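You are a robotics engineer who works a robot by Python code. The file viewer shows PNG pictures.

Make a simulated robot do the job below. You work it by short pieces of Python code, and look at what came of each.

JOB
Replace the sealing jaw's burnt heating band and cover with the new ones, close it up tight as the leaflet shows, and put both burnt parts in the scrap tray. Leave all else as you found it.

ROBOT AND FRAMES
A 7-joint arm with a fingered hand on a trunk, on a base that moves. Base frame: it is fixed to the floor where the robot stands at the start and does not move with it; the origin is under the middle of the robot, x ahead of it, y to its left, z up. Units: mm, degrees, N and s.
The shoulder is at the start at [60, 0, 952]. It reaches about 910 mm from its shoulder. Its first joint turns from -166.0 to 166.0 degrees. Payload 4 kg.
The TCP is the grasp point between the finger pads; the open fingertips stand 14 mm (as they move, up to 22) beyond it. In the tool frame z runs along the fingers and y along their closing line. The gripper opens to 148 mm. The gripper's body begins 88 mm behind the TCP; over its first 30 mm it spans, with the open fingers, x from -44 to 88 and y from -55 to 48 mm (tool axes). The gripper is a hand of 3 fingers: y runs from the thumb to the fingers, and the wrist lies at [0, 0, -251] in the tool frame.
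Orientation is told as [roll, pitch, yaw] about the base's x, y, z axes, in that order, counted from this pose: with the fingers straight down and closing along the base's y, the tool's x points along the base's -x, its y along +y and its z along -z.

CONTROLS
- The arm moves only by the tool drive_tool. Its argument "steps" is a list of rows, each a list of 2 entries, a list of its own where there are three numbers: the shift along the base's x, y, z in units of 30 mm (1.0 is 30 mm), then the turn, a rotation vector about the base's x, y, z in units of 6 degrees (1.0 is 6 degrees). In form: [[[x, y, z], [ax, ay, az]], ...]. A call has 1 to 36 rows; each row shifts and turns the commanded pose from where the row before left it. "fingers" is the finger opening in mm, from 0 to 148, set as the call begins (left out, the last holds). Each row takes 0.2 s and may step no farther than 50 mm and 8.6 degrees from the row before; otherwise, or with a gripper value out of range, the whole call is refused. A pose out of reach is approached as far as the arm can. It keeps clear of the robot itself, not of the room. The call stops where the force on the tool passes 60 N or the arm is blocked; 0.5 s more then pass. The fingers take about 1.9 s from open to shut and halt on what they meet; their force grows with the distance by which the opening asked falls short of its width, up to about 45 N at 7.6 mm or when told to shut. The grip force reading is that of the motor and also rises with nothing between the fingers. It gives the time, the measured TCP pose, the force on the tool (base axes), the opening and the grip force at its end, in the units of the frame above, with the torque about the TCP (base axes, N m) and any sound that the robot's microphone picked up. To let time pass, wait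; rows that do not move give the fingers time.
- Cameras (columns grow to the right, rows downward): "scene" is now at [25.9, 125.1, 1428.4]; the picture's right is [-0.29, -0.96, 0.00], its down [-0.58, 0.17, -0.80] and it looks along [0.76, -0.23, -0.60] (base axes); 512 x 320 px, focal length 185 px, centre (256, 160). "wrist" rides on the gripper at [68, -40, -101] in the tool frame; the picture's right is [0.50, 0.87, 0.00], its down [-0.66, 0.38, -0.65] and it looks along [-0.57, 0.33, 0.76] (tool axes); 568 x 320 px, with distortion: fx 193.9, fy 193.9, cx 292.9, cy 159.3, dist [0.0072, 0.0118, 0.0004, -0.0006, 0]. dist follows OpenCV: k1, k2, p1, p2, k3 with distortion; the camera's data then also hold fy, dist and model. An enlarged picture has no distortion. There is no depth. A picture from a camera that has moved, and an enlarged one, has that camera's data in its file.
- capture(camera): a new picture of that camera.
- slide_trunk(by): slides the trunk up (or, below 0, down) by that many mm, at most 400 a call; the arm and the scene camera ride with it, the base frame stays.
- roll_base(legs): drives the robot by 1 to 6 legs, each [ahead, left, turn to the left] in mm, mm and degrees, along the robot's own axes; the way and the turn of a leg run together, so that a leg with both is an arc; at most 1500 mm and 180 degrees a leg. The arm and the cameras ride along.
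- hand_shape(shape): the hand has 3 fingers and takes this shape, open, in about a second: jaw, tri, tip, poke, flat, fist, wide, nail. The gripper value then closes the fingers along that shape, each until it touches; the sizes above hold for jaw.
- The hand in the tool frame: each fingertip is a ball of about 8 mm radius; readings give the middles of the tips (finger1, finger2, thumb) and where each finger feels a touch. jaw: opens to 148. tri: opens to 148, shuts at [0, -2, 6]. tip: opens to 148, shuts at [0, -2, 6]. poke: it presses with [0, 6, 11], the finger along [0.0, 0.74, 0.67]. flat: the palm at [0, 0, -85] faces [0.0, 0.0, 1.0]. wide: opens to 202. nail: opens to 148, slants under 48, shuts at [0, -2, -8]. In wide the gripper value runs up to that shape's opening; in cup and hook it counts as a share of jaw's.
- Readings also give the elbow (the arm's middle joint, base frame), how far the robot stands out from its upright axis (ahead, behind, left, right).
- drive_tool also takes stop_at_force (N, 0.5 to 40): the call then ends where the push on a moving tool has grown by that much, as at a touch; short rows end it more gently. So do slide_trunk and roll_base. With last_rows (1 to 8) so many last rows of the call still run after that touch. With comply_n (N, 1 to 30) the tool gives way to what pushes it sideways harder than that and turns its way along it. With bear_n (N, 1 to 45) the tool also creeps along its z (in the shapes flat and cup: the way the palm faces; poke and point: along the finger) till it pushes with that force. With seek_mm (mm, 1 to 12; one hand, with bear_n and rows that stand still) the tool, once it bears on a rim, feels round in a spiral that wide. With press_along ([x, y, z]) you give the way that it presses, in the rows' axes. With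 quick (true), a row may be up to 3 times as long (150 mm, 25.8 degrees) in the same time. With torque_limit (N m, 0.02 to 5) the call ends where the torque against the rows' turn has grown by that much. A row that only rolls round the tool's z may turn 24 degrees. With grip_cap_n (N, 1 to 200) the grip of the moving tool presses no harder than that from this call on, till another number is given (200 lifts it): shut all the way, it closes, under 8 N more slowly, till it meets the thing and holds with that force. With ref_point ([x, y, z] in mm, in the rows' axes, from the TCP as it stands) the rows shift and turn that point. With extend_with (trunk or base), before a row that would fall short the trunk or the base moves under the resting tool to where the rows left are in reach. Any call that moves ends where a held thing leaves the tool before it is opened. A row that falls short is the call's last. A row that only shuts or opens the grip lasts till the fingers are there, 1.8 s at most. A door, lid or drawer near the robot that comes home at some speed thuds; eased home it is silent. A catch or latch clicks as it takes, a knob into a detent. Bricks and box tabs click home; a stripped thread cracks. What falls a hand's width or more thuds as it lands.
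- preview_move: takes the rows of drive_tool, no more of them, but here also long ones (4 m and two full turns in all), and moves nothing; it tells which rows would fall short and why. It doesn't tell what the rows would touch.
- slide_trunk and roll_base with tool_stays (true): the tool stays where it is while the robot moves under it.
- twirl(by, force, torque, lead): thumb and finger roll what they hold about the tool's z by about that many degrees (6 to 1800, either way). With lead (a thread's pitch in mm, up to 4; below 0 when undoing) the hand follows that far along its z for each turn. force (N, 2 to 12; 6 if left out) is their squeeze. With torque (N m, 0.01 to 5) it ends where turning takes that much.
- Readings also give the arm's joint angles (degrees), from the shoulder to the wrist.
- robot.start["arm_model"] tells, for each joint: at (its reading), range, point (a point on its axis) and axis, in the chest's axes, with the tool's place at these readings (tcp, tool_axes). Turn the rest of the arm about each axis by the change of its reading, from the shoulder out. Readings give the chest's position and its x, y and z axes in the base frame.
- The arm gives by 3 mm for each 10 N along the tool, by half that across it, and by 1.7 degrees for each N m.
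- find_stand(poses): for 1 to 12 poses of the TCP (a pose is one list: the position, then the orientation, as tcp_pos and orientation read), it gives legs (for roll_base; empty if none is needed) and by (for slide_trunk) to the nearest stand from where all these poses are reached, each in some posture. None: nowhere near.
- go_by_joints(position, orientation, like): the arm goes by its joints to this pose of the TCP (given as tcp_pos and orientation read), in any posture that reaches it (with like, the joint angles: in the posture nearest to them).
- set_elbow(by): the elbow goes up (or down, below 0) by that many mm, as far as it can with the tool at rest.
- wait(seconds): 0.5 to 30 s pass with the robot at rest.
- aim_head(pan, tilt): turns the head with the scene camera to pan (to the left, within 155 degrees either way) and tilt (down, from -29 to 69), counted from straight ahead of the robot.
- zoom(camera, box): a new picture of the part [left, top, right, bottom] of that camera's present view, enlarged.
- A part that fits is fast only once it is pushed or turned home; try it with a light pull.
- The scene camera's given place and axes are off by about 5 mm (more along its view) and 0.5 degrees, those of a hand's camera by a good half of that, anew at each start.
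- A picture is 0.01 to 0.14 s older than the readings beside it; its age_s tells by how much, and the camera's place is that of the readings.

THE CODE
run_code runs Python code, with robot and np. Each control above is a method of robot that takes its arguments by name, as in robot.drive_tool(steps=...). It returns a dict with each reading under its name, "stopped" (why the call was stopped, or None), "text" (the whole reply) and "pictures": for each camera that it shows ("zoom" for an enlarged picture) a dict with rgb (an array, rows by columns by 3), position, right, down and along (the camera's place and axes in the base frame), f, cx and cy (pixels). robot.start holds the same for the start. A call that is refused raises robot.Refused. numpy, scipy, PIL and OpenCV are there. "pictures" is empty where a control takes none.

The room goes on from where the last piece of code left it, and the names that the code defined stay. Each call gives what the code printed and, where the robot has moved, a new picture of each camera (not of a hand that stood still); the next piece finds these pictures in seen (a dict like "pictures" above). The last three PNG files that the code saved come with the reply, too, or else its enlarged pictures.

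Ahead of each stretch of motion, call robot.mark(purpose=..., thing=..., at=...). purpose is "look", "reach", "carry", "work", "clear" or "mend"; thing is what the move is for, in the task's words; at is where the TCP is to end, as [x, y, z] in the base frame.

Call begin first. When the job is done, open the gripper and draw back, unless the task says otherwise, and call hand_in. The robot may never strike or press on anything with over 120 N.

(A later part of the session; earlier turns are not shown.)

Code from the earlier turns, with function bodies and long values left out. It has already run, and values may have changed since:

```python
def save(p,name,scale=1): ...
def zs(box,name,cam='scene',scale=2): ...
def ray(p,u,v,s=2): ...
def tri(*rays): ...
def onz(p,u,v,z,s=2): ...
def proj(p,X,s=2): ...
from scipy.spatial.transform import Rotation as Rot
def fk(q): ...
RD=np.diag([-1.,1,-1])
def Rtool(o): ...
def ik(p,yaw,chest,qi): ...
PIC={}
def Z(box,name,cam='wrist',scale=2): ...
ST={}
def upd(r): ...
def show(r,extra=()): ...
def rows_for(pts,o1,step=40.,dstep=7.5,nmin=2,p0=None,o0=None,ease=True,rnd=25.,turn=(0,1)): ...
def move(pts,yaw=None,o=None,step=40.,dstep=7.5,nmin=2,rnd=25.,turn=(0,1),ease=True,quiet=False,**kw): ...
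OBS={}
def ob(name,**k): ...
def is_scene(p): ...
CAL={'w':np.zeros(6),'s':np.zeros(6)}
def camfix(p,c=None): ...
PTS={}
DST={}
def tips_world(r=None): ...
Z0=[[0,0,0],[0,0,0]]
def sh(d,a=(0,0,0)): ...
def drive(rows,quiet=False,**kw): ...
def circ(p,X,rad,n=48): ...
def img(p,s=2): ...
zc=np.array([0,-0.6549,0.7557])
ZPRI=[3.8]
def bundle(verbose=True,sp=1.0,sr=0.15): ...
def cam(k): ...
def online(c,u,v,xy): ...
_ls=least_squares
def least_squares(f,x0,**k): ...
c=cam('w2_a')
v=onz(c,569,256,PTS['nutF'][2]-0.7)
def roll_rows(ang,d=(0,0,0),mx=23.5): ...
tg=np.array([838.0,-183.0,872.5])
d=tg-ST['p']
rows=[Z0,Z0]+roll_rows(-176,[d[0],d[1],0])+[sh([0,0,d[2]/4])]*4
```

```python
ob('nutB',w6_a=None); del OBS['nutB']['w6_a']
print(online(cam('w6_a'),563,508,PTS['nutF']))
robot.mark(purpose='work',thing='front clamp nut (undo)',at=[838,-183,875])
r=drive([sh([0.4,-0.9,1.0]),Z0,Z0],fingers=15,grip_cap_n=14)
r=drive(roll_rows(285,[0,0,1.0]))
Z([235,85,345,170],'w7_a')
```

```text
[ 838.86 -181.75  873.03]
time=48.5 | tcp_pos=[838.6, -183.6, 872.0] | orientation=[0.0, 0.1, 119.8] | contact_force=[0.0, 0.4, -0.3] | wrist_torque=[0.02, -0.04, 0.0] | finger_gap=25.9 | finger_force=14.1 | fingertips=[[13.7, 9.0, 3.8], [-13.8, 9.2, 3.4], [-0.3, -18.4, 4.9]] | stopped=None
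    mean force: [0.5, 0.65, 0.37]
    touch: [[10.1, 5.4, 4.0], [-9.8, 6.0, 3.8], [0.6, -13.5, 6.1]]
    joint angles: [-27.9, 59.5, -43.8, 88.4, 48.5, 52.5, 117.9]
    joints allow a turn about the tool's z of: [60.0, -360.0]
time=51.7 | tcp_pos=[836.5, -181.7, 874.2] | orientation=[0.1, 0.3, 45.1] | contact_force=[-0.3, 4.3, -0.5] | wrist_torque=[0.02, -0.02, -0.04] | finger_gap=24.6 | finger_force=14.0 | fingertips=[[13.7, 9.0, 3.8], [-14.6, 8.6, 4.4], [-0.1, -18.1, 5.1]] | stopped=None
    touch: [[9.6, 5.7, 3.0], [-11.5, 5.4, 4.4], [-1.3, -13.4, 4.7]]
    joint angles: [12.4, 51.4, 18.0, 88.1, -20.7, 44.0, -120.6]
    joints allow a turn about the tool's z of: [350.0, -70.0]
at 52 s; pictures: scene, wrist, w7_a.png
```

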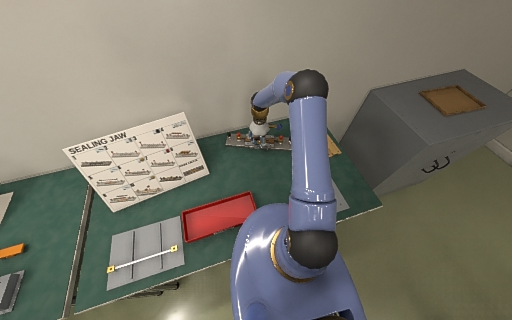

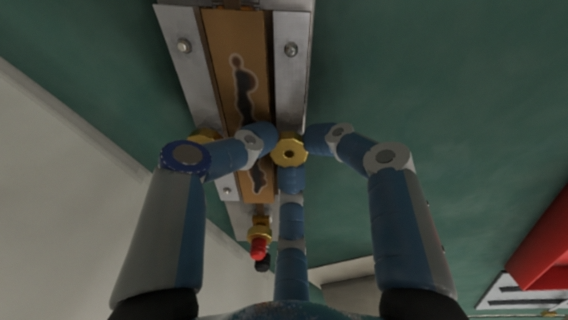

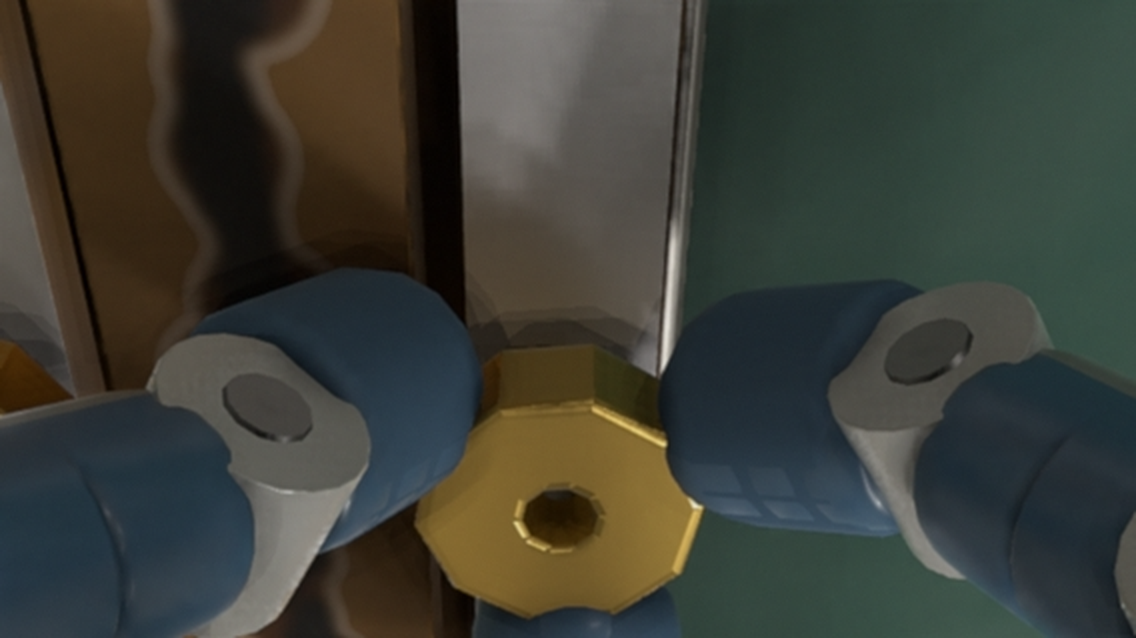

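```python
def unwrap(y,ref): return y+360*np.round((ref-y)/360)
def cur_yaw():
    q=ST['r']['joint angles']; return unwrap(ST['o'][2],-96-q[6])
def level_rows(rows):
    # spread a small levelling turn over the rows that are not pure rolls
    return rows
def brief(r,tag=''):
    f=r.get('mean force',r['contact_force'])
    print(tag,'t',r['time'],'p',np.array(r['tcp_pos']),'o',np.array(r['orientation']),'F',np.array(f),'Tz',r['wrist_torque'][2],'gap',r['finger_gap'],r['finger_force'],r['stopped'] or '', [l for l in r['text'].split('\n') if 'sound' in l or 'hear' in l])
def wind(xy,z,y_to,op=36):
    d=np.r_[xy[:2],z]-ST['p']
    r=drive([sh([0,0,0])]*2+roll_rows(y_to-cur_yaw(),d),fingers=op,quiet=True); return r
def grip(xy,z,cap=14,f=15):
    d=np.r_[xy[:2],z]-ST['p']; o=ST['o']
    return drive([sh(d),Z0,Z0],fingers=f,grip_cap_n=cap,quiet=True)
def stroke(xy,ang,dz,**kw):
    d=np.r_[(np.array(xy[:2])-ST['p'][:2])*0.5,dz]
    return drive(roll_rows(ang,d)+[Z0,Z0],quiet=True,**kw)
PITCH=1.25
nF=np.array([838.0,-183.0]); top=870.7+1.8
for i in range(3):
    z=top+1.2
    brief(wind(nF,z+0.5,-260),'wind'); brief(grip(nF,z),'grip')
    r=stroke(nF,330,PITCH*330/360+0.5); brief(r,'turn'); top+=PITCH*330/360
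print(top)
Z([235,85,345,170],'w8_a'); Z([160,0,330,100],'w8_b')
```

```text
wind t 57.0 p [ 838.1 -183.9  875.3] o [ 0.   0.2 99.4] F [-0.2  0.3 -0.9] Tz 0.01 gap 37.5 0.1  []
grip t 58.1 p [ 838.4 -184.7  873.2] o [ 0.1  0.3 99.6] F [-0.71  1.    0.38] Tz -0.01 gap 25.1 10.0  []
turn t 61.9 p [ 837.4 -182.8  873.3] o [-0.1  0.3 70. ] F [-1.79 -2.5  -0.08] Tz 0.01 gap 25.9 13.7  []
wind t 66.7 p [ 838.2 -182.3  875.7] o [ 0.  -0.1 99.6] F [ 0.2  0.2 -0.1] Tz 0.01 gap 36.9 0.1  []
grip t 67.7 p [ 837.9 -182.2  875.2] o [ 0.1 -0.2 99.9] F [-0.64  0.49  0.05] Tz 0.02 gap 25.3 8.2  []
turn t 71.4 p [ 836.2 -183.3  877.6] o [ 0.2  0.2 69.9] F [-0.98  2.29 -0.57] Tz -0.04 gap 25.7 14.2  []
wind t 76.3 p [ 838.8 -183.6  875. ] o [-0.1 -0.1 99.7] F [ 0.2 -0.4 -0.4] Tz 0.03 gap 35.9 0.1  []
grip t 77.3 p [ 839.3 -181.3  877.3] o [ 0.  -0.1 99.9] F [-0.27 -0.19  0.45] Tz 0.02 gap 22.0 9.7  []
turn t 81.1 p [ 839.2 -183.4  878.1] o [-0.2  0.1 70.3] F [1.18 3.11 0.1 ] Tz 0.02 gap 21.0 13.9  []
875.9375000000001
at 81 s; pictures: scene, wrist, w8_a.png, w8_b.png
```

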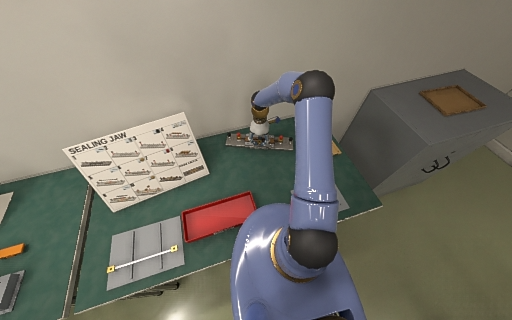

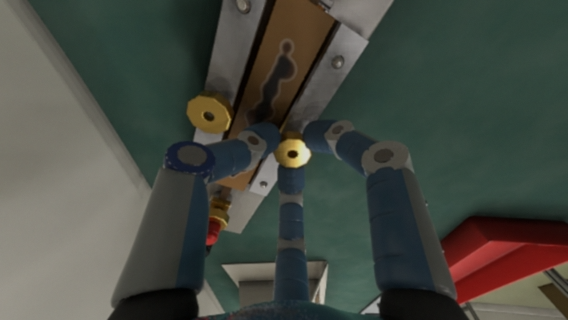

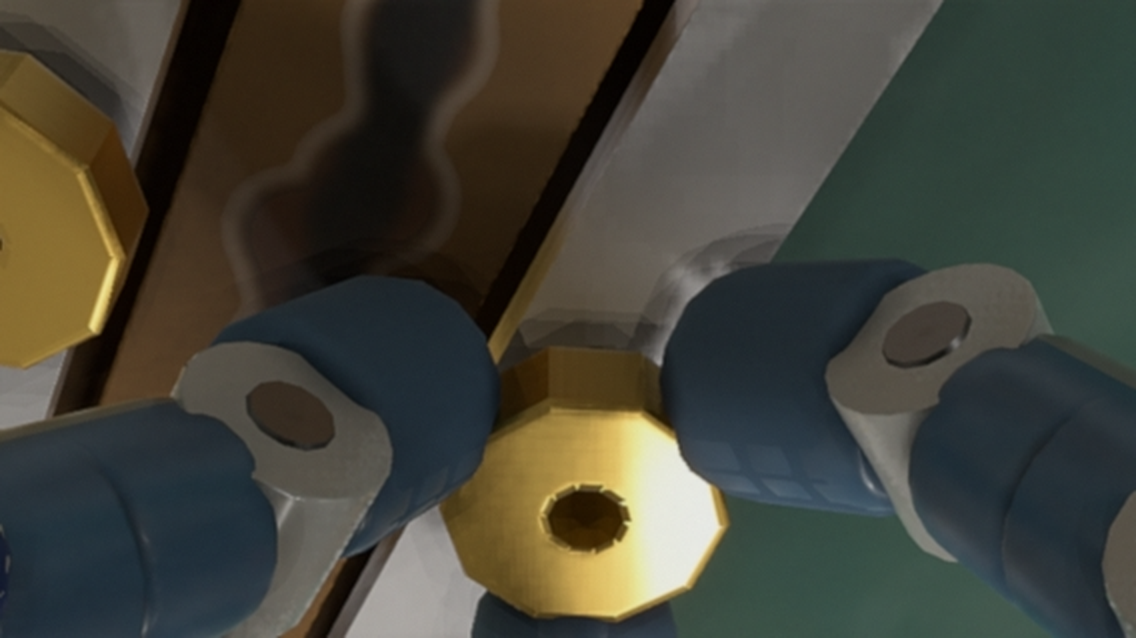

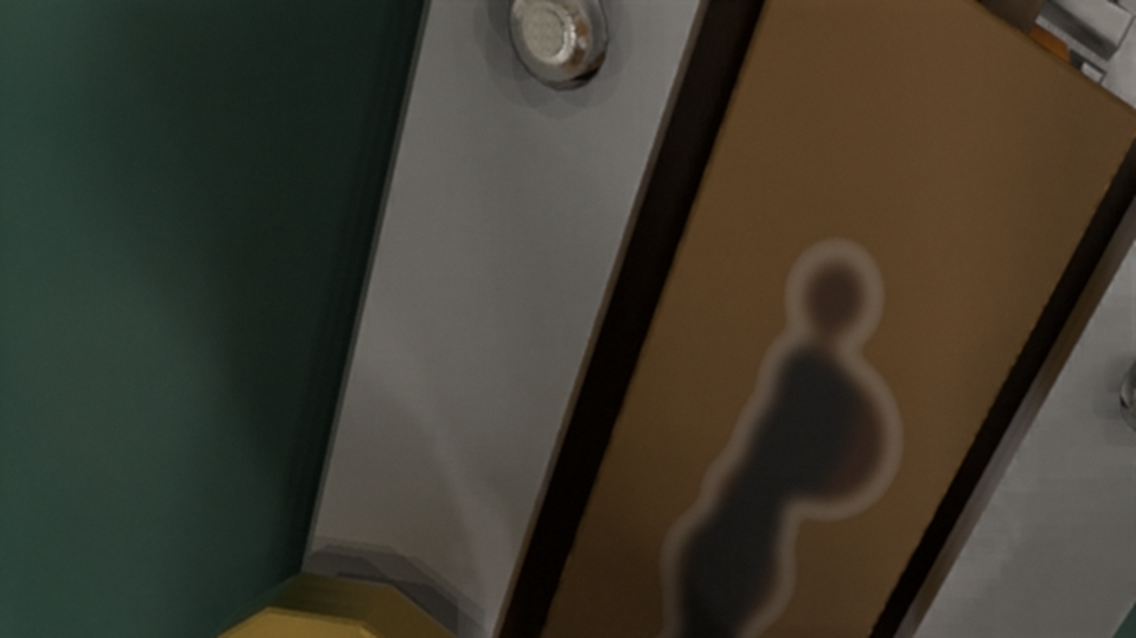

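```python
Z([300,10,410,100],'w8_c'); Z([200,160,300,240],'w8_d'); Z([170,80,260,150],'w8_e')
show(ST['r'])
```

```text
time=81.1 | tcp_pos=[839.2, -183.4, 878.1] | orientation=[-0.2, 0.1, 70.3] | contact_force=[1.0, 3.3, 0.0] | wrist_torque=[0.0, 0.01, 0.02] | finger_gap=21.0 | finger_force=13.9 | fingertips=[[14.7, 8.6, 5.0], [-15.9, 8.5, 4.2], [-0.5, -16.6, 4.7]] | stopped=None
    mean force: [1.18, 3.11, 0.1]
    touch: [[11.1, 6.3, 5.1], [-11.3, 8.8, 4.7], [0.1, -11.4, 5.3]]
    joint angles: [16.3, 52.2, 23.6, 88.0, -26.7, 45.3, -141.9]
    joints allow a turn about the tool's z of: [360.0, -50.0]
at 81 s; pictures: w8_c.png, w8_d.png, w8_e.png
```

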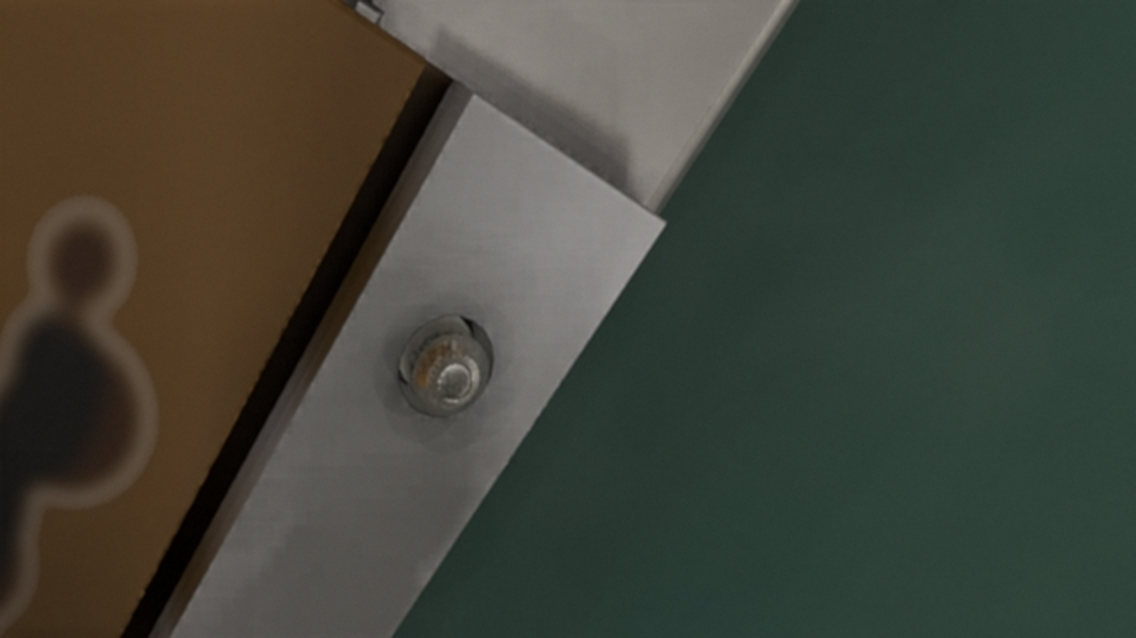

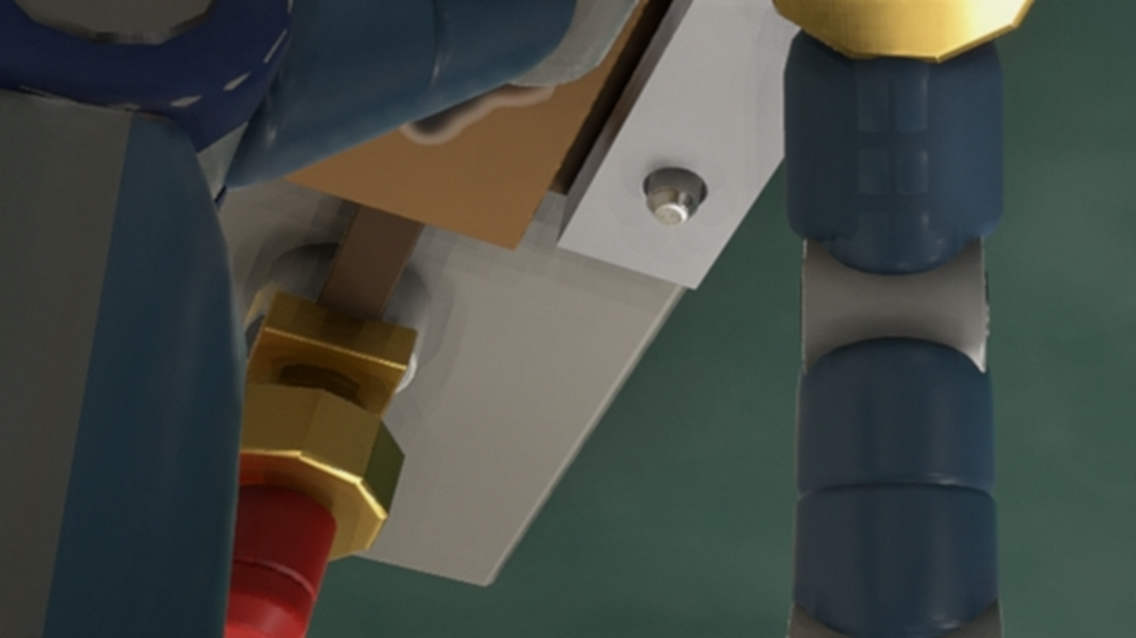

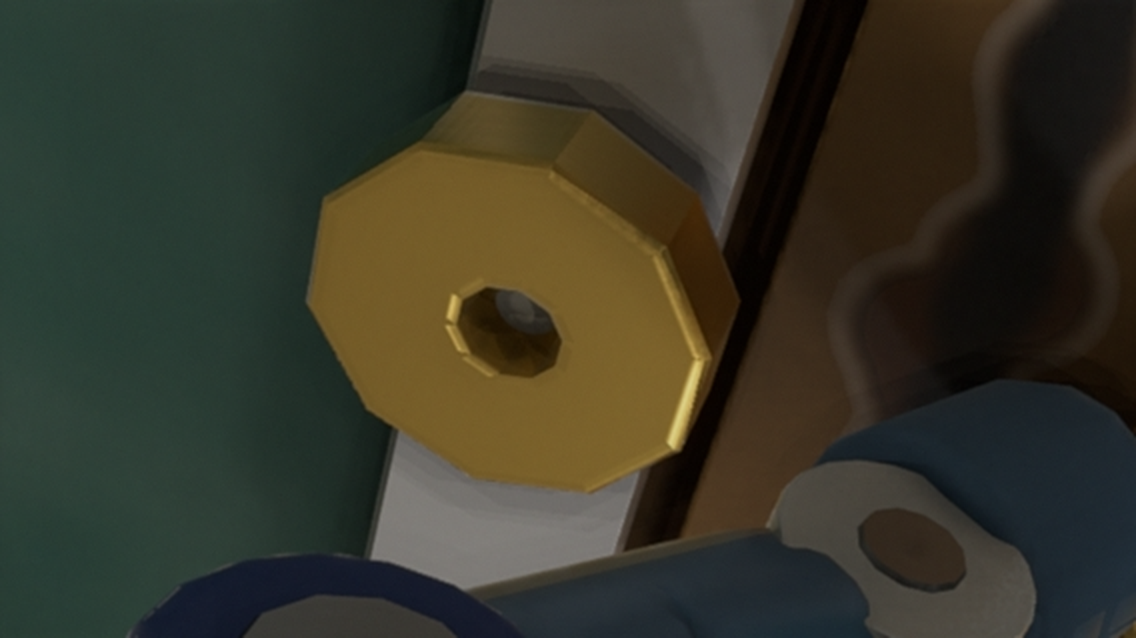

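```python
ob('pinBR',w8_b=(542,34)); ob('pinFR',w8_c=(456,383)); ob('pinFL',w8_d=(671,215)); ob('baseFL',w8_d=(488,586)); ob('nutB',w8_e=(508,333))
bundle()
DST['w8_a']=DST['w8_b']
print('nut top now',online(cam('w8_a'),586,519,PTS['nutF']))
```

```text
cal {'w': array([ 1.45, -3.93,  1.61,  0.05, -0.15,  0.31]), 's': array([-1.07,  4.09, -2.85, -0.41,  0.08,  0.  ])} sd [0.64 0.47 0.41 0.09 0.11 0.1 ] rms 0.7950117795717574
s_jaw [ 0.25  0.13 -0.23] [ 0.02 -0.01 -0.02]
w0_jaw [ 0.32 -0.28 -0.32] [-0.   -0.05 -0.04]
w1_a [ 0.06  0.62 -0.14] [-0.02  0.07 -0.01]
s_cov [-0.08  0.07  0.01] [ 0.02 -0.   -0.  ]
pw1 [0.03 0.07 0.11] [ 0.06  0.04 -0.02]
ps1 [-0.73  0.05  0.07] [ 0.03  0.04 -0.  ]
pa [ 0.29 -0.11 -0.13] [-0.05  0.01  0.04]
w2_a [-0.11 -0.61  0.4 ] [-0.09 -0.06 -0.06]
w5_wall [0.11 0.37 1.13] [0.07 0.05 0.09]
w8_b [-0.14 -0.31 -0.89] [-0.07 -0.03 -0.05]
[]
nutF [ 838.25 -182.41  870.71]; nutB [ 891.78 -199.18  870.36]; pinFL [ 855.21 -127.11  857.92]; pinBL [ 909.43 -143.84  857.14]; pinFR [ 820.89 -237.94  858.22]; pinBR [ 874.89 -254.41  857.6 ]; baseFR [ 776.12 -345.25  844.08]; baseBR [ 850.82 -368.91  844.44]; baseFL [878.86 -13.18 843.81]; baseFRbot [ 776.88 -346.77  829.51]; barF_Lout [ 851.41 -109.25  854.42]; barB_Lout [ 922.43 -131.06  854.01]; barB_Rout [ 878.72 -272.66  854.24]; barF_Rout [ 808.03 -250.43  854.64]; hat_BL [ 900.32 -124.53  857.17]; hat_FL [ 872.65 -115.78  856.76]; hat_FR [ 829.88 -256.48  857.27]; capL [897.5  -87.57 892.37]; capR [ 833.28 -293.51  893.62]; plFL [ 417.07 -280.8   833.73]; plBL [ 565.66 -265.54  834.01]; plFR [ 437.56 -488.34  834.74]; plBR [ 586.56 -473.88  834.6 ]; peg0 [ 543.97 -297.57  839.96]; peg1 [ 548.68 -347.53  839.87]; peg2 [ 554.07 -397.03  839.86]; peg3 [ 558.95 -446.97  839.8 ]; peg4 [ 494.21 -302.82  839.54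]; peg5 [ 499.2  -352.39  839.91]; peg6 [ 504.08 -401.87  839.89]; peg7 [ 509.05 -451.46  840.22]; covH1 [ 834.66 -505.16  830.86]; covH2 [ 777.31 -513.09  831.02]; covH3 [ 719.89 -521.29  830.96]; covHat1 [ 852.59 -517.01  840.34]; covHat2 [ 856.11 -544.96  841.53]; barF_Lin [ 868.46 -114.46  854.81]; barB_Lin [ 904.88 -125.77  854.59]; barF_Rin [ 825.12 -255.76  854.43]; 
nut top now [ 837.8  -182.49  874.24]
at 81 s; pictures: none, as the robot has not moved
```

```python
r=drive([sh([-0.5,0.5,1])]+[sh([0,0,1])]*3+[Z0,Z0],stop_at_force=5)
Z([235,85,345,170],'w9_a')
```

```text
time=82.6 | tcp_pos=[839.2, -182.8, 881.1] | orientation=[-0.2, 0.1, 70.2] | contact_force=[0.8, 3.3, -1.5] | wrist_torque=[0.06, -0.01, 0.02] | finger_gap=21.0 | finger_force=14.1 | fingertips=[[14.7, 8.6, 5.0], [-15.9, 8.5, 4.2], [0.1, -17.2, 4.9]] | stopped=None
    mean force: [1.24, 3.4, -2.12]
    touch: [[10.4, 5.5, 4.5], [-11.3, 7.8, 4.8], [0.8, -10.8, 5.6]]
    joint angles: [16.4, 51.8, 23.8, 88.1, -26.6, 45.6, -142.0]
    joints allow a turn about the tool's z of: [360.0, -50.0]
at 83 s; pictures: scene, wrist, w9_a.png
```

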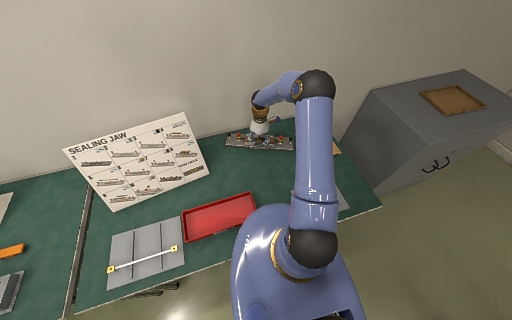

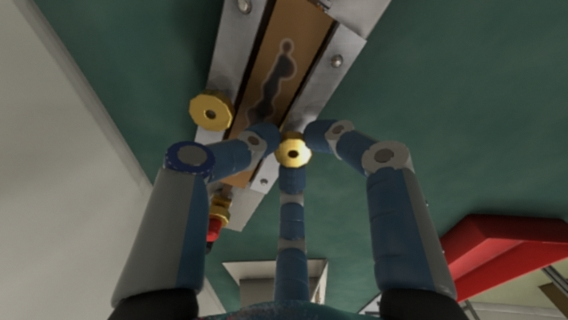

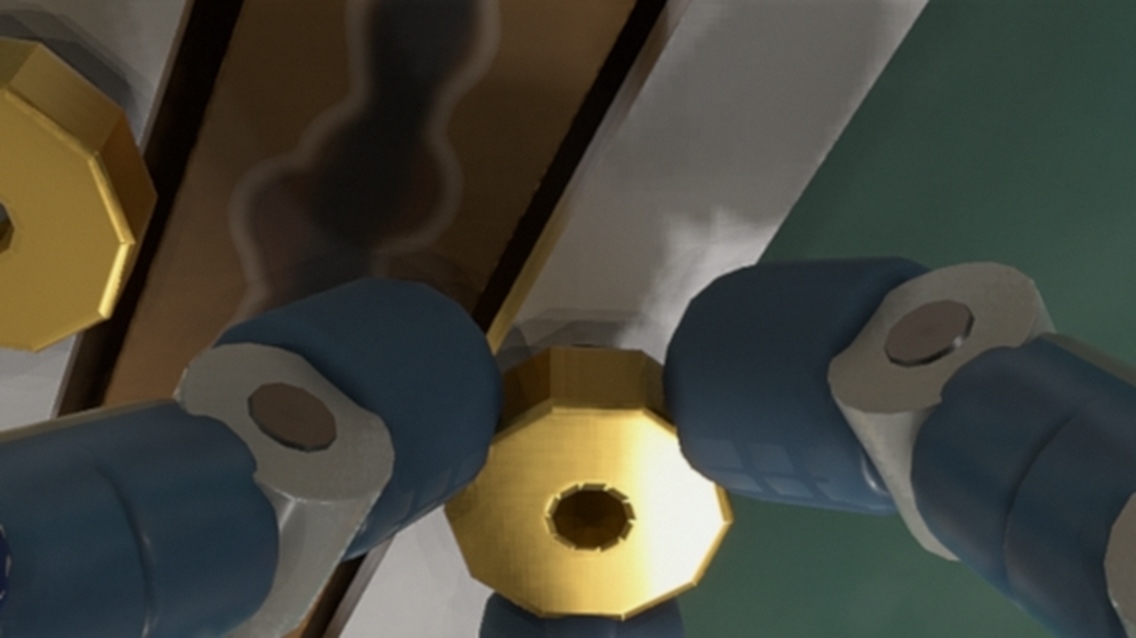

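```python
def tool_cam(k):
    # camera of picture k in the tool frame (mount corrected)
    p=dict(PIC[k]); p.update(position=np.array([68.,-40,-101])+CAMOFF,right=CR[:,0],down=CR[:,1],along=CR[:,2]); return camfix(p,CAL['w'])
# nominal mount from a reading and its picture
p=PIC['w9_a']; R=Rtool(ST['o']); Rc=np.stack([p['right'],p['down'],p['along']],1)
print(R.T@(p['position']-ST['p']),R.T@Rc)
CR=np.array([[0.5,0.8660,0],[-0.6545,0.3779,-0.6549],[-0.5671,0.3274,0.7557]]).T; CAMOFF=R.T@(p['position']-ST['p'])-np.array([68.,-40,-101])
robot.mark(purpose='carry',thing='front clamp nut',at=[559,-447,870])
pg=PTS['peg3']
r=drive([sh([0,0.7,3]),sh([0,0,5]),sh([0,0,8])],quiet=True); brief(r)
r=move([[ST['p'][0]-10,ST['p'][1]-10,925],[pg[0]+10,pg[1]+10,915],[pg[0],pg[1],870]],yaw=-30,rnd=40)
Z([200,60,400,200],'w10_a')
```

```text
[  69.31  -38.   -101.05] [[ 0.5  -0.65 -0.57]
 [ 0.87  0.38  0.33]
 [-0.   -0.65  0.76]]
 t 83.7 p [ 837.7 -183.4  897.6] o [-0.3  0.2 69.9] F [-0.3 -1.3 -0.3] Tz -0.02 gap 21.3 10.0  []
time=87.5 | tcp_pos=[560.3, -446.8, 870.1] | orientation=[0.1, -0.1, -30.0] | contact_force=[0.3, 0.6, -0.9] | wrist_torque=[-0.02, -0.03, 0.0] | finger_gap=21.5 | finger_force=14.1 | fingertips=[[16.1, 9.3, 4.2], [-14.5, 9.9, 4.8], [-0.8, -16.5, 5.2]] | stopped=None
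    touch: [[12.4, 5.9, 4.6], [-10.3, 9.5, 5.5], [1.1, -10.6, 4.8]]
    joint angles: [47.7, 33.9, 0.5, 126.1, -0.4, 20.1, -106.6]
    joints allow a turn about the tool's z of: [340.0, -120.0]
at 88 s; pictures: scene, wrist, w10_a.png
```

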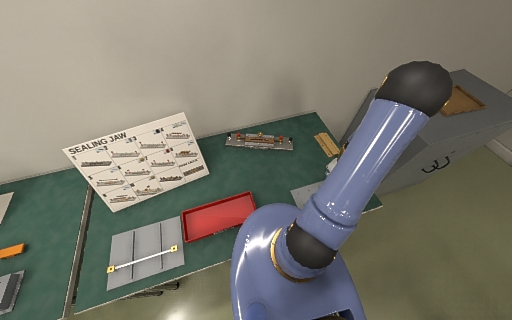

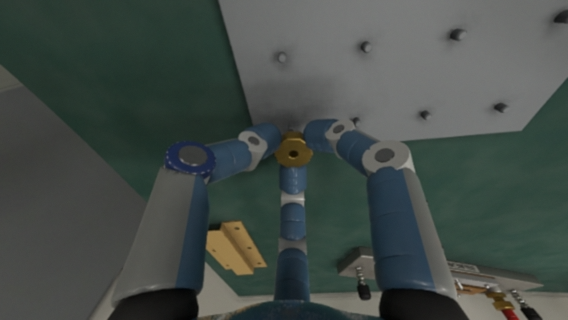

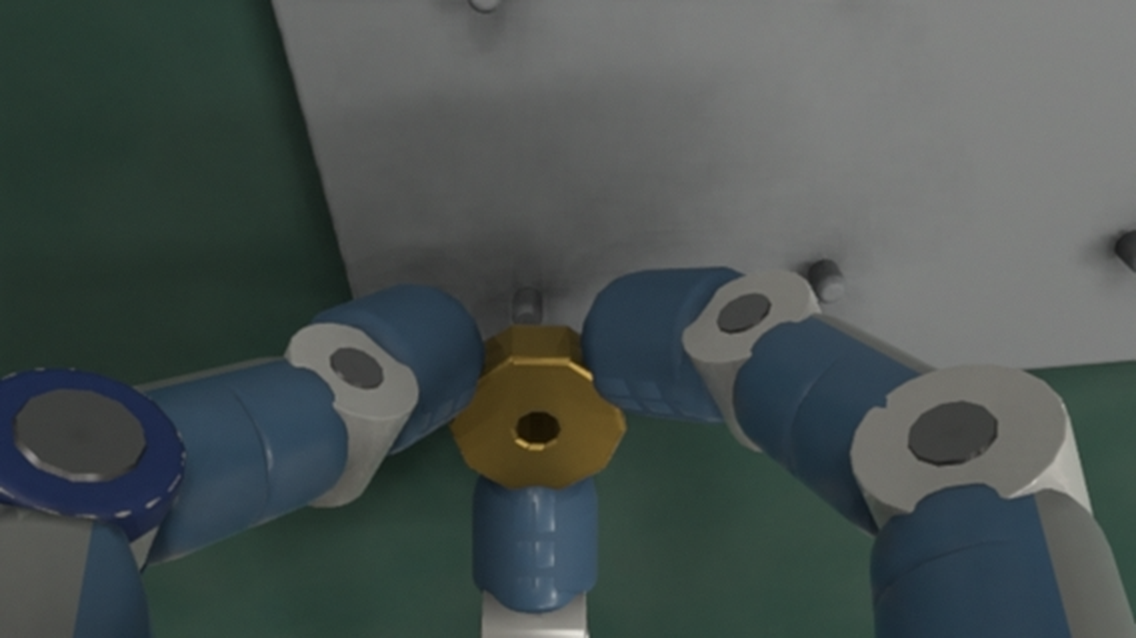

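```python
def pnp(obs,sp=1.5,sr=0.15,sig=1.2,quiet=False):
    # obs: list of (pic name, (u,v), world point); all of one stop
    ks=sorted({o[0] for o in obs})
    def f(d):
        C={k:camfix(PIC[k],CAL['w']+d) for k in ks}
        return np.r_[np.concatenate([(proj(C[k],PTS[X] if isinstance(X,str) else X)-np.array(uv)-0.5)/sig for k,uv,X in obs]),d[:3]/sp,d[3:]/sr]
    s=_ls(f,np.zeros(6)); p0=PIC[ks[0]]['position']
    for k in PIC:
        if np.allclose(PIC[k]['position'],p0,atol=1e-6): DST[k]=s.x
    if not quiet:
        p=PIC[ks[0]]; R=np.stack([p['right'],p['down'],p['along']],1)
        print('pose fix',R@s.x[:3],R@s.x[3:],'res',s.fun[:-6]*sig)
    return s.x
def cam_tcp(k):
    c=cam(k); Rc=np.stack([c['right'],c['down'],c['along']],1)
    Rm=CR@Rot.from_rotvec(np.radians(CAL['w'][3:])).as_matrix(); pm=MOUNT+CR@CAL['w'][:3]
    R=Rc@np.linalg.inv(Rm); e=Rot.from_matrix(R@RD).as_euler('xyz',degrees=True)
    return c['position']-R@pm,e
MOUNT=np.array([68.5,-40,-101.4])
def fit_ring(k,pts,rad):
    c=cam(k)
    def f(x): return np.array([np.linalg.norm((onz(c,u,v,x[2])-x)[:2])-rad for u,v in pts])
    z0=ST['p'][2]-3; x0=np.mean([onz(c,u,v,z0) for u,v in pts],0); s=_ls(f,x0); return s.x,s.fun
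Z([250,110,340,180],'w10_b'); Z([260,10,480,135],'w10_c')
print(Rtool(ST['o']).T@(PIC['w10_b']['position']-ST['p']))
```

```text
[  68.38  -38.48 -100.79]
at 88 s; pictures: w10_b.png, w10_c.png
```

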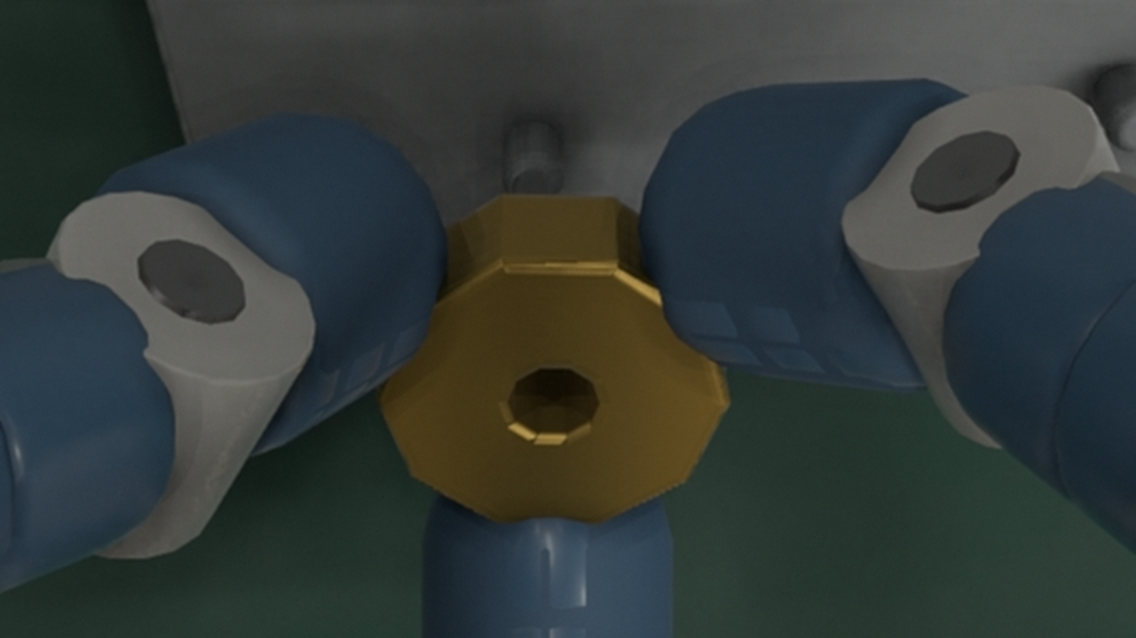

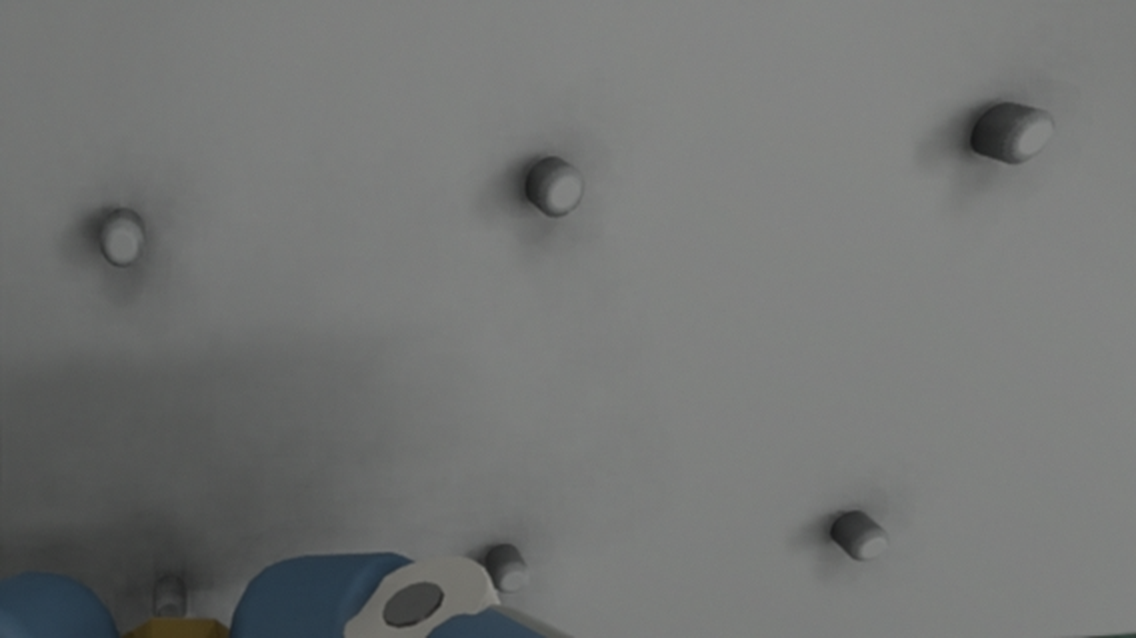

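```python
ob('peg7',w10_c=(121,246)); ob('peg6',w10_c=(565,192)); ob('peg5',w10_c=(1034,136)); ob('peg2',w10_c=(513,580)); ob('peg1',w10_c=(875,547)); ob('peg3',w10_b=(533,186))
bundle(False)
for k in ('peg1','peg2','peg3','peg5','peg6','peg7'): print(k,PTS[k])
c=cam('w8_e'); X=np.array([onz(c,u,v,PTS['nutB'][2]-0.6) for u,v in [(307,301),(324,199),(367,410),(472,477),(592,492),(679,454),(711,359),(668,248)]]); print(np.linalg.norm((X-PTS['nutB'])[:,:2],axis=1))
RN=np.linalg.norm((X-PTS['nutB'])[:,:2],axis=1).mean()
x,e=fit_ring('w10_b',[(381,402),(410,474),(497,523),(602,525),(688,480),(730,403),(618,262),(500,258)],RN); print(x,e)
print('hole',onz(cam('w10_b'),551,404,x[2]+0.6),'tcp by cam',cam_tcp('w10_b'),'need',PTS['peg3']-x)
```

```text
cal {'w': array([ 1.33, -3.91,  1.63,  0.06, -0.16,  0.28]), 's': array([-1.  ,  3.73, -2.57, -0.42,  0.08, -0.02])} sd [0.61 0.46 0.4  0.08 0.1  0.1 ] rms 0.7877939694916786
s_jaw [ 0.25  0.13 -0.24] [ 0.02 -0.01 -0.02]
w0_jaw [ 0.52 -0.14 -0.15] [ 0.02 -0.04 -0.03]
w1_a [ 0.13  0.67 -0.02] [-0.03  0.06  0.  ]
s_cov [-0.08  0.08  0.01] [ 0.02  0.   -0.  ]
pw1 [0.3  0.1  0.26] [ 0.07  0.05 -0.01]
ps1 [-0.71  0.04  0.07] [0.03 0.04 0.  ]
pa [ 0.29 -0.13 -0.12] [-0.06  0.01  0.03]
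w2_a [-0.04 -0.58  0.56] [-0.1  -0.07 -0.05]
w5_wall [0.15 0.48 1.3 ] [0.08 0.04 0.1 ]
w8_b [-0.34 -0.27 -0.73] [-0.07 -0.02 -0.04]
w10_b [-0.48 -0.38 -0.93] [-0.08  0.03 -0.06]
[]
peg1 [ 548.92 -347.42  840.31]
peg2 [ 554.08 -397.07  840.07]
peg3 [ 559.07 -446.79  840.12]
peg5 [ 499.36 -352.4   840.25]
peg6 [ 504.31 -401.86  840.25]
peg7 [ 509.32 -451.62  840.6 ]
[12.89 12.89 13.01 12.88 12.88 13.17 13.   13.07]
[ 561.09 -445.16  865.81] [-0.3   0.1   0.1   0.1  -0.11 -0.09  0.03  0.15]
hole [ 560.95 -445.39  866.41] tcp by cam (array([ 560.44, -446.17,  868.35]), array([ -0.  ,   0.01, -30.13])) need [ -2.02  -1.63 -25.69]
at 88 s; pictures: none, as the robot has not moved
```

```python
r=drive([sh([-2.0,-1.5,-3]),sh([0,0,-4])]+[sh([0,0,-1.5])]*7+[Z0,Z0],stop_at_force=3)
Z([200,30,420,190],'w11_a')
```

```text
time=90.2 | tcp_pos=[558.7, -448.5, 852.7] | orientation=[0.1, -0.2, -30.0] | contact_force=[-0.4, 0.6, -0.5] | wrist_torque=[-0.04, -0.02, 0.0] | finger_gap=21.6 | finger_force=11.3 | fingertips=[[15.1, 8.8, 4.9], [-16.0, 10.4, 5.1], [-0.8, -16.5, 5.2]] | stopped=None
    mean force: [-0.32, 0.25, -0.28]
    touch: [[11.2, 6.8, 5.6], [-11.2, 9.2, 4.9], [1.1, -10.6, 5.0]]
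    joint angles: [48.3, 36.6, 0.6, 125.8, -0.7, 17.6, -106.9]
    joints allow a turn about the tool's z of: [340.0, -120.0]
at 90 s; pictures: scene, wrist, w11_a.png
```

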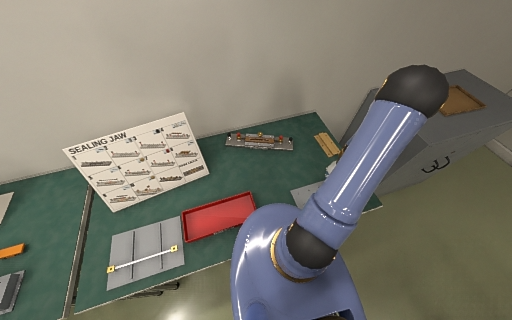

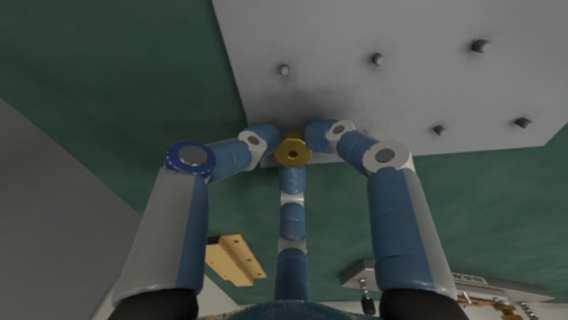

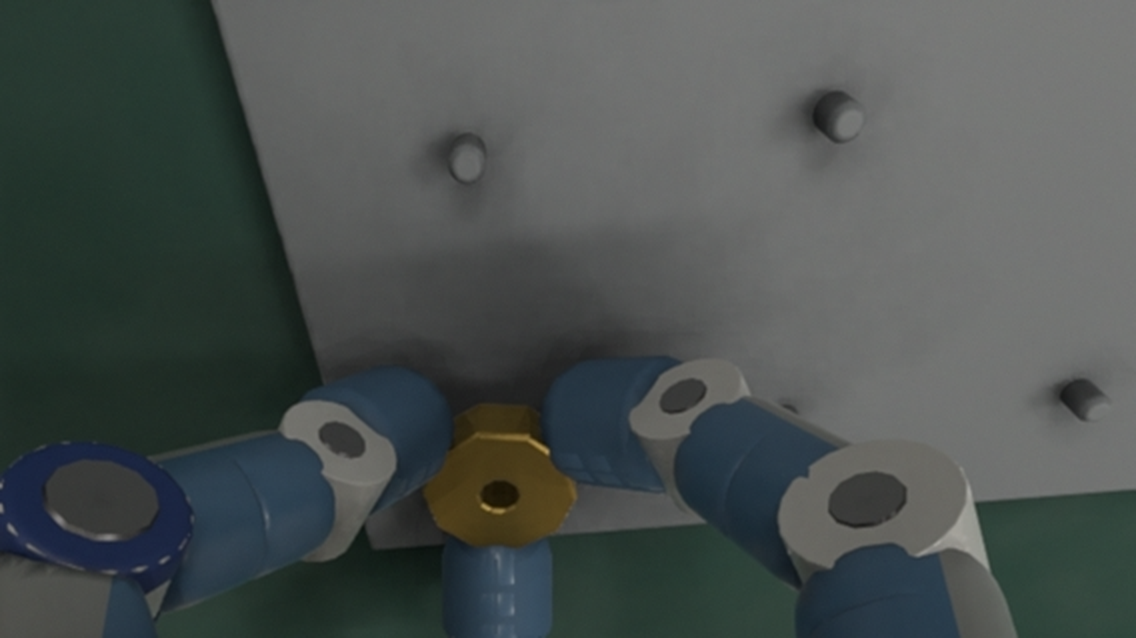

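```python
pnp([('w11_a',(466,165),'peg7'),('w11_a',(847,124),'peg6'),('w11_a',(1098,411),'peg1'),('w11_a',(372,549),'plBR')])
print(cam_tcp('w11_a'), online(cam('w11_a'),499,495,PTS['peg3']))
x,e=fit_ring('w11_a',[(423,493),(436,526),(475,547),(521,547),(560,528),(577,493),(527,435),(474,434)],RN); print(x,e)
```

```text
pose fix [-1.58  0.65 -1.3 ] [-0.32 -0.09  0.02] res [ 0.98 -0.01  0.74 -1.5  -2.02 -0.62 -0.09  2.87]
(array([ 557.8 , -448.03,  852.89]), array([ -0.1 ,  -0.29, -29.92])) [ 559.06 -447.59  849.95]
[ 559.43 -447.53  849.34] [-0.12  0.22 -0.01 -0.19  0.06  0.08 -0.04  0.  ]
at 90 s; pictures: none, as the robot has not moved
```

```python
PARK={'nutF':dict(p=np.array([558.3,-447.6,852.3]),yaw=-30)}
robot.mark(purpose='clear',thing='front clamp nut',at=[558,-448,880])
r=drive([sh([0,0,-0.5]),Z0,Z0,sh([0,0,4]),sh([0,0,10])],fingers=38,quiet=True); brief(r)
nB=PTS['nutB'][:2].copy()
robot.mark(purpose='reach',thing='back clamp nut',at=[nB[0],nB[1],873])
p=ST['p']
r=move([[p[0]+5,p[1]+5,925],[nB[0]-10,nB[1]-8,935],[nB[0],nB[1],886]],yaw=-162,rnd=40,turn=(0.05,0.9))
Z([200,20,420,190],'w12_a')
```

```text
t 92.4 p [ 556.6 -447.6  867.4] o [  0.1  -0.2 -30. ] F [-0.7  0.3  0.2] Tz 0.0 gap 37.9 0.0  []
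time=97.5 | tcp_pos=[893.7, -200.1, 883.3] | orientation=[0.3, 0.0, -162.1] | contact_force=[0.5, 0.0, 0.4] | wrist_torque=[-0.03, -0.01, -0.01] | finger_gap=37.9 | finger_force=0.1 | fingertips=[[23.5, 12.6, 6.0], [-23.0, 14.4, 6.3], [-0.3, -27.8, 5.7]] | stopped=None
    joint angles: [-13.6, 60.5, -28.4, 70.7, 29.8, 55.8, 53.2]
    joints allow a turn about the tool's z of: [130.0, -270.0]
at 98 s; pictures: scene, wrist, w12_a.png
```

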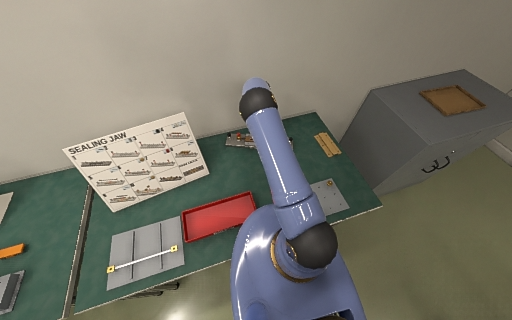

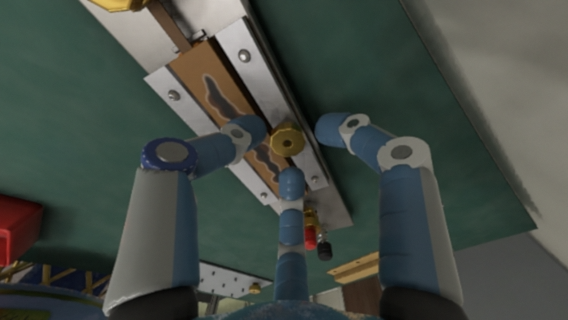

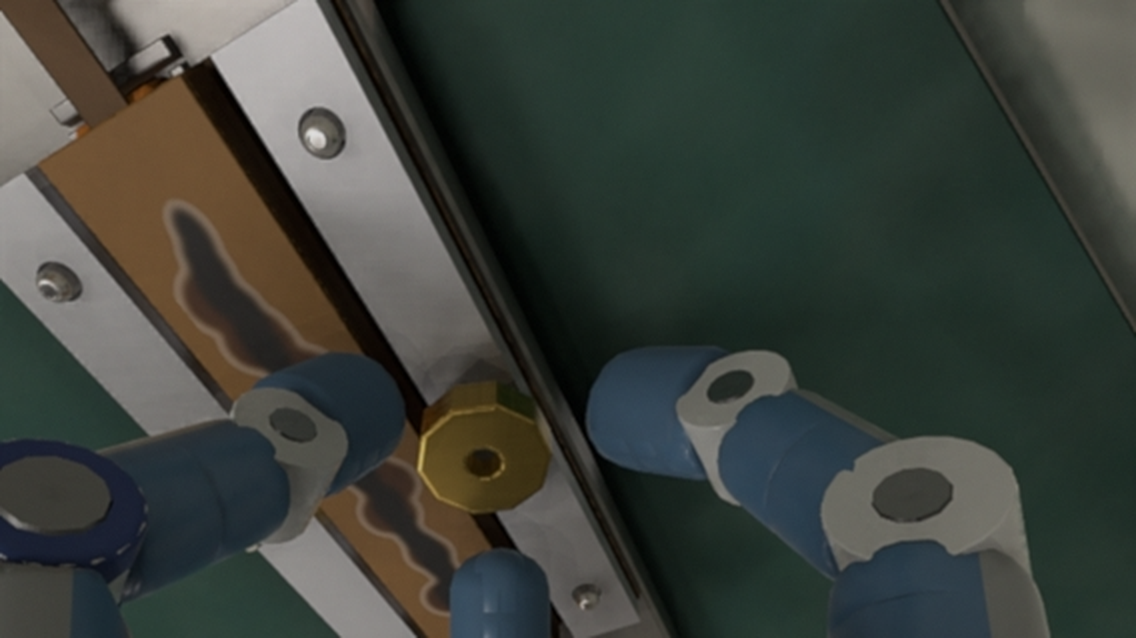

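```python
pnp([('w12_a',(485,462),'nutB'),('w12_a',(316,139),'pinBL'),('w12_a',(47,289),'pinFL'),('w12_a',(589,602),'pinBR')])
t,e=cam_tcp('w12_a'); print(t,e)
d=np.r_[nB,872.8]-t; print(d)
r=drive([sh([d[0],d[1],d[2]*0.3]),sh([0,0,d[2]*0.4]),sh([0,0,d[2]*0.3])],quiet=True); brief(r,'down')
robot.mark(purpose='work',thing='back clamp nut (undo)',at=[nB[0],nB[1],877])
def close(d=(0,0,0),cap=14,f=15): return drive([sh(d),Z0,Z0,Z0],fingers=f,grip_cap_n=cap,quiet=True)
def fb(xy,g=0.4):
    return np.r_[(np.array(xy[:2])-ST['p'][:2])*g,0]
r=close(); brief(r,'grip'); print(r['fingertips'])
r=drive(roll_rows(260,[0,0,0.9])+[Z0],quiet=True); brief(r,'turn')
Z([235,85,345,170],'w13_a')
```

```text
pose fix [ 0.16 -0.09 -0.97] [-0.07  0.01 -0.18] res [-2.73  0.99  2.5  -2.86  0.53  2.1  -1.15  0.21]
[ 894.22 -201.17  883.99] [   0.21    0.06 -162.26]
[ -2.54   2.04 -11.19]
down t 98.4 p [ 889.8 -197.9  873.5] o [   0.3    0.  -162. ] F [-0.8 -0.4  1.7] Tz 0.04 gap 38.0 0.0  []
grip t 100.3 p [ 891.  -197.9  871.9] o [   0.3    0.1 -162. ] F [ 1.11 -0.4   0.48] Tz 0.05 gap 25.1 12.9  []
[[15.9, 9.0, 5.3], [-14.6, 8.8, 4.9], [-0.5, -16.8, 4.3]]
turn t 103.3 p [ 892.5 -198.2  874.1] o [ 0.   0.4 98.1] F [5.1 0.  0.1] Tz -0.01 gap 23.8 13.6  []
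at 103 s; pictures: scene, wrist, w13_a.png
```

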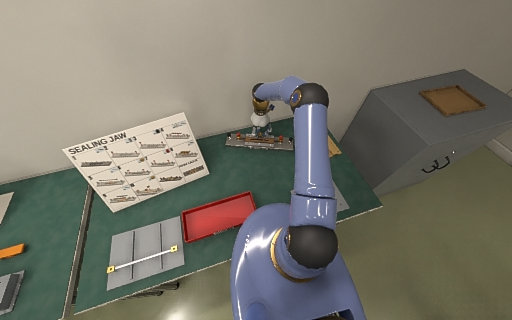

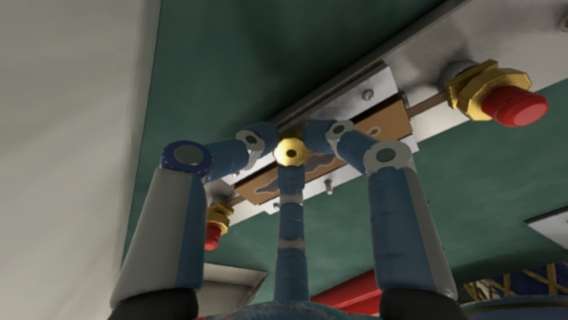

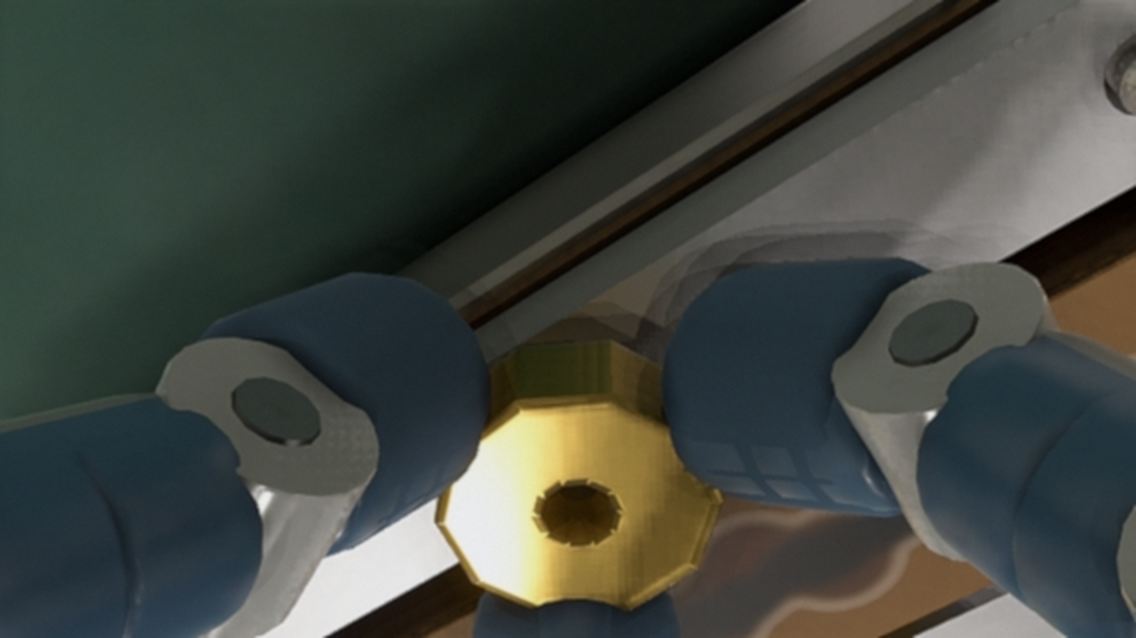

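```python
def mf(r): return np.array(r.get('mean force',r['contact_force']),float)
def cycle(xy,ang,rise,op=37,cap=14):
    F=mf(ST['r']); e=fb(xy,0.3)+np.r_[F[:2]*0.1,0]
    r=drive([Z0]*2+roll_rows(-ang,e+[0,0,0.6]),fingers=op,quiet=True)
    r=close(fb(xy,0.3)+[0,0,-0.6],cap=cap); F=mf(r); brief(r,'grip')
    r=drive(roll_rows(ang,np.r_[F[:2]*0.15,rise])+[Z0,Z0],quiet=True); brief(r,'turn'); return r
for i in range(3): cycle(nB,260,0.9)
F=mf(ST['r'])
r=drive([sh(np.r_[F[:2]*0.2,1])]+[sh([0,0,1])]*3+[Z0,Z0],stop_at_force=5)
Z([235,85,345,170],'w14_a')
```

```text
grip t 110.5 p [ 890.4 -196.7  873.9] o [   0.1    0.1 -162.2] F [ 0.17 -1.24  0.36] Tz 0.01 gap 25.6 9.5  []
turn t 113.5 p [ 890.8 -197.5  873.8] o [-0.2  0.3 98.2] F [ 1.93  1.9  -0.19] Tz -0.04 gap 25.3 13.9  []
grip t 119.2 p [ 891.1 -198.6  874. ] o [  -0.1    0.1 -161.8] F [-0.31 -0.26  0.12] Tz 0.01 gap 26.0 10.0  []
turn t 122.5 p [ 891.5 -195.6  875.3] o [ 0.   0.3 98.1] F [ 1.37  1.95 -0.54] Tz -0.01 gap 25.0 14.3  []
grip t 128.4 p [ 891.3 -198.9  873.8] o [  -0.2    0.1 -161.9] F [ 0.24 -1.06  0.27] Tz 0.0 gap 26.9 10.3  []
turn t 131.6 p [ 889.8 -196.6  875.8] o [ 0.1  0.3 98.2] F [-2.69  1.71 -0.7 ] Tz 0.01 gap 25.9 13.4  []
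time=133.0 | tcp_pos=[889.5, -196.1, 876.0] | orientation=[0.1, 0.3, 98.0] | contact_force=[-1.2, 0.8, 0.1] | wrist_torque=[-0.01, -0.02, -0.05] | finger_gap=25.8 | finger_force=13.8 | fingertips=[[15.0, 9.0, 4.9], [-14.4, 9.4, 4.3], [-0.8, -18.7, 4.8]] | stopped=stopped in row 5: the force on the tool changed by as much as was asked; the commanded pose now lies on the row's line, as far along as the tool got
    touch: [[10.8, 5.1, 5.0], [-10.1, 5.3, 4.5], [-0.4, -13.0, 5.0]]
    joint angles: [19.5, 62.1, 32.0, 71.5, -34.9, 56.0, -169.7]
    joints allow a turn about the tool's z of: [360.0, -10.0]
    stopped in row 5: the force on the tool changed by as much as was asked; the commanded pose now lies on the row's line, as far along as the tool got
at 133 s; pictures: scene, wrist, w14_a.png
```

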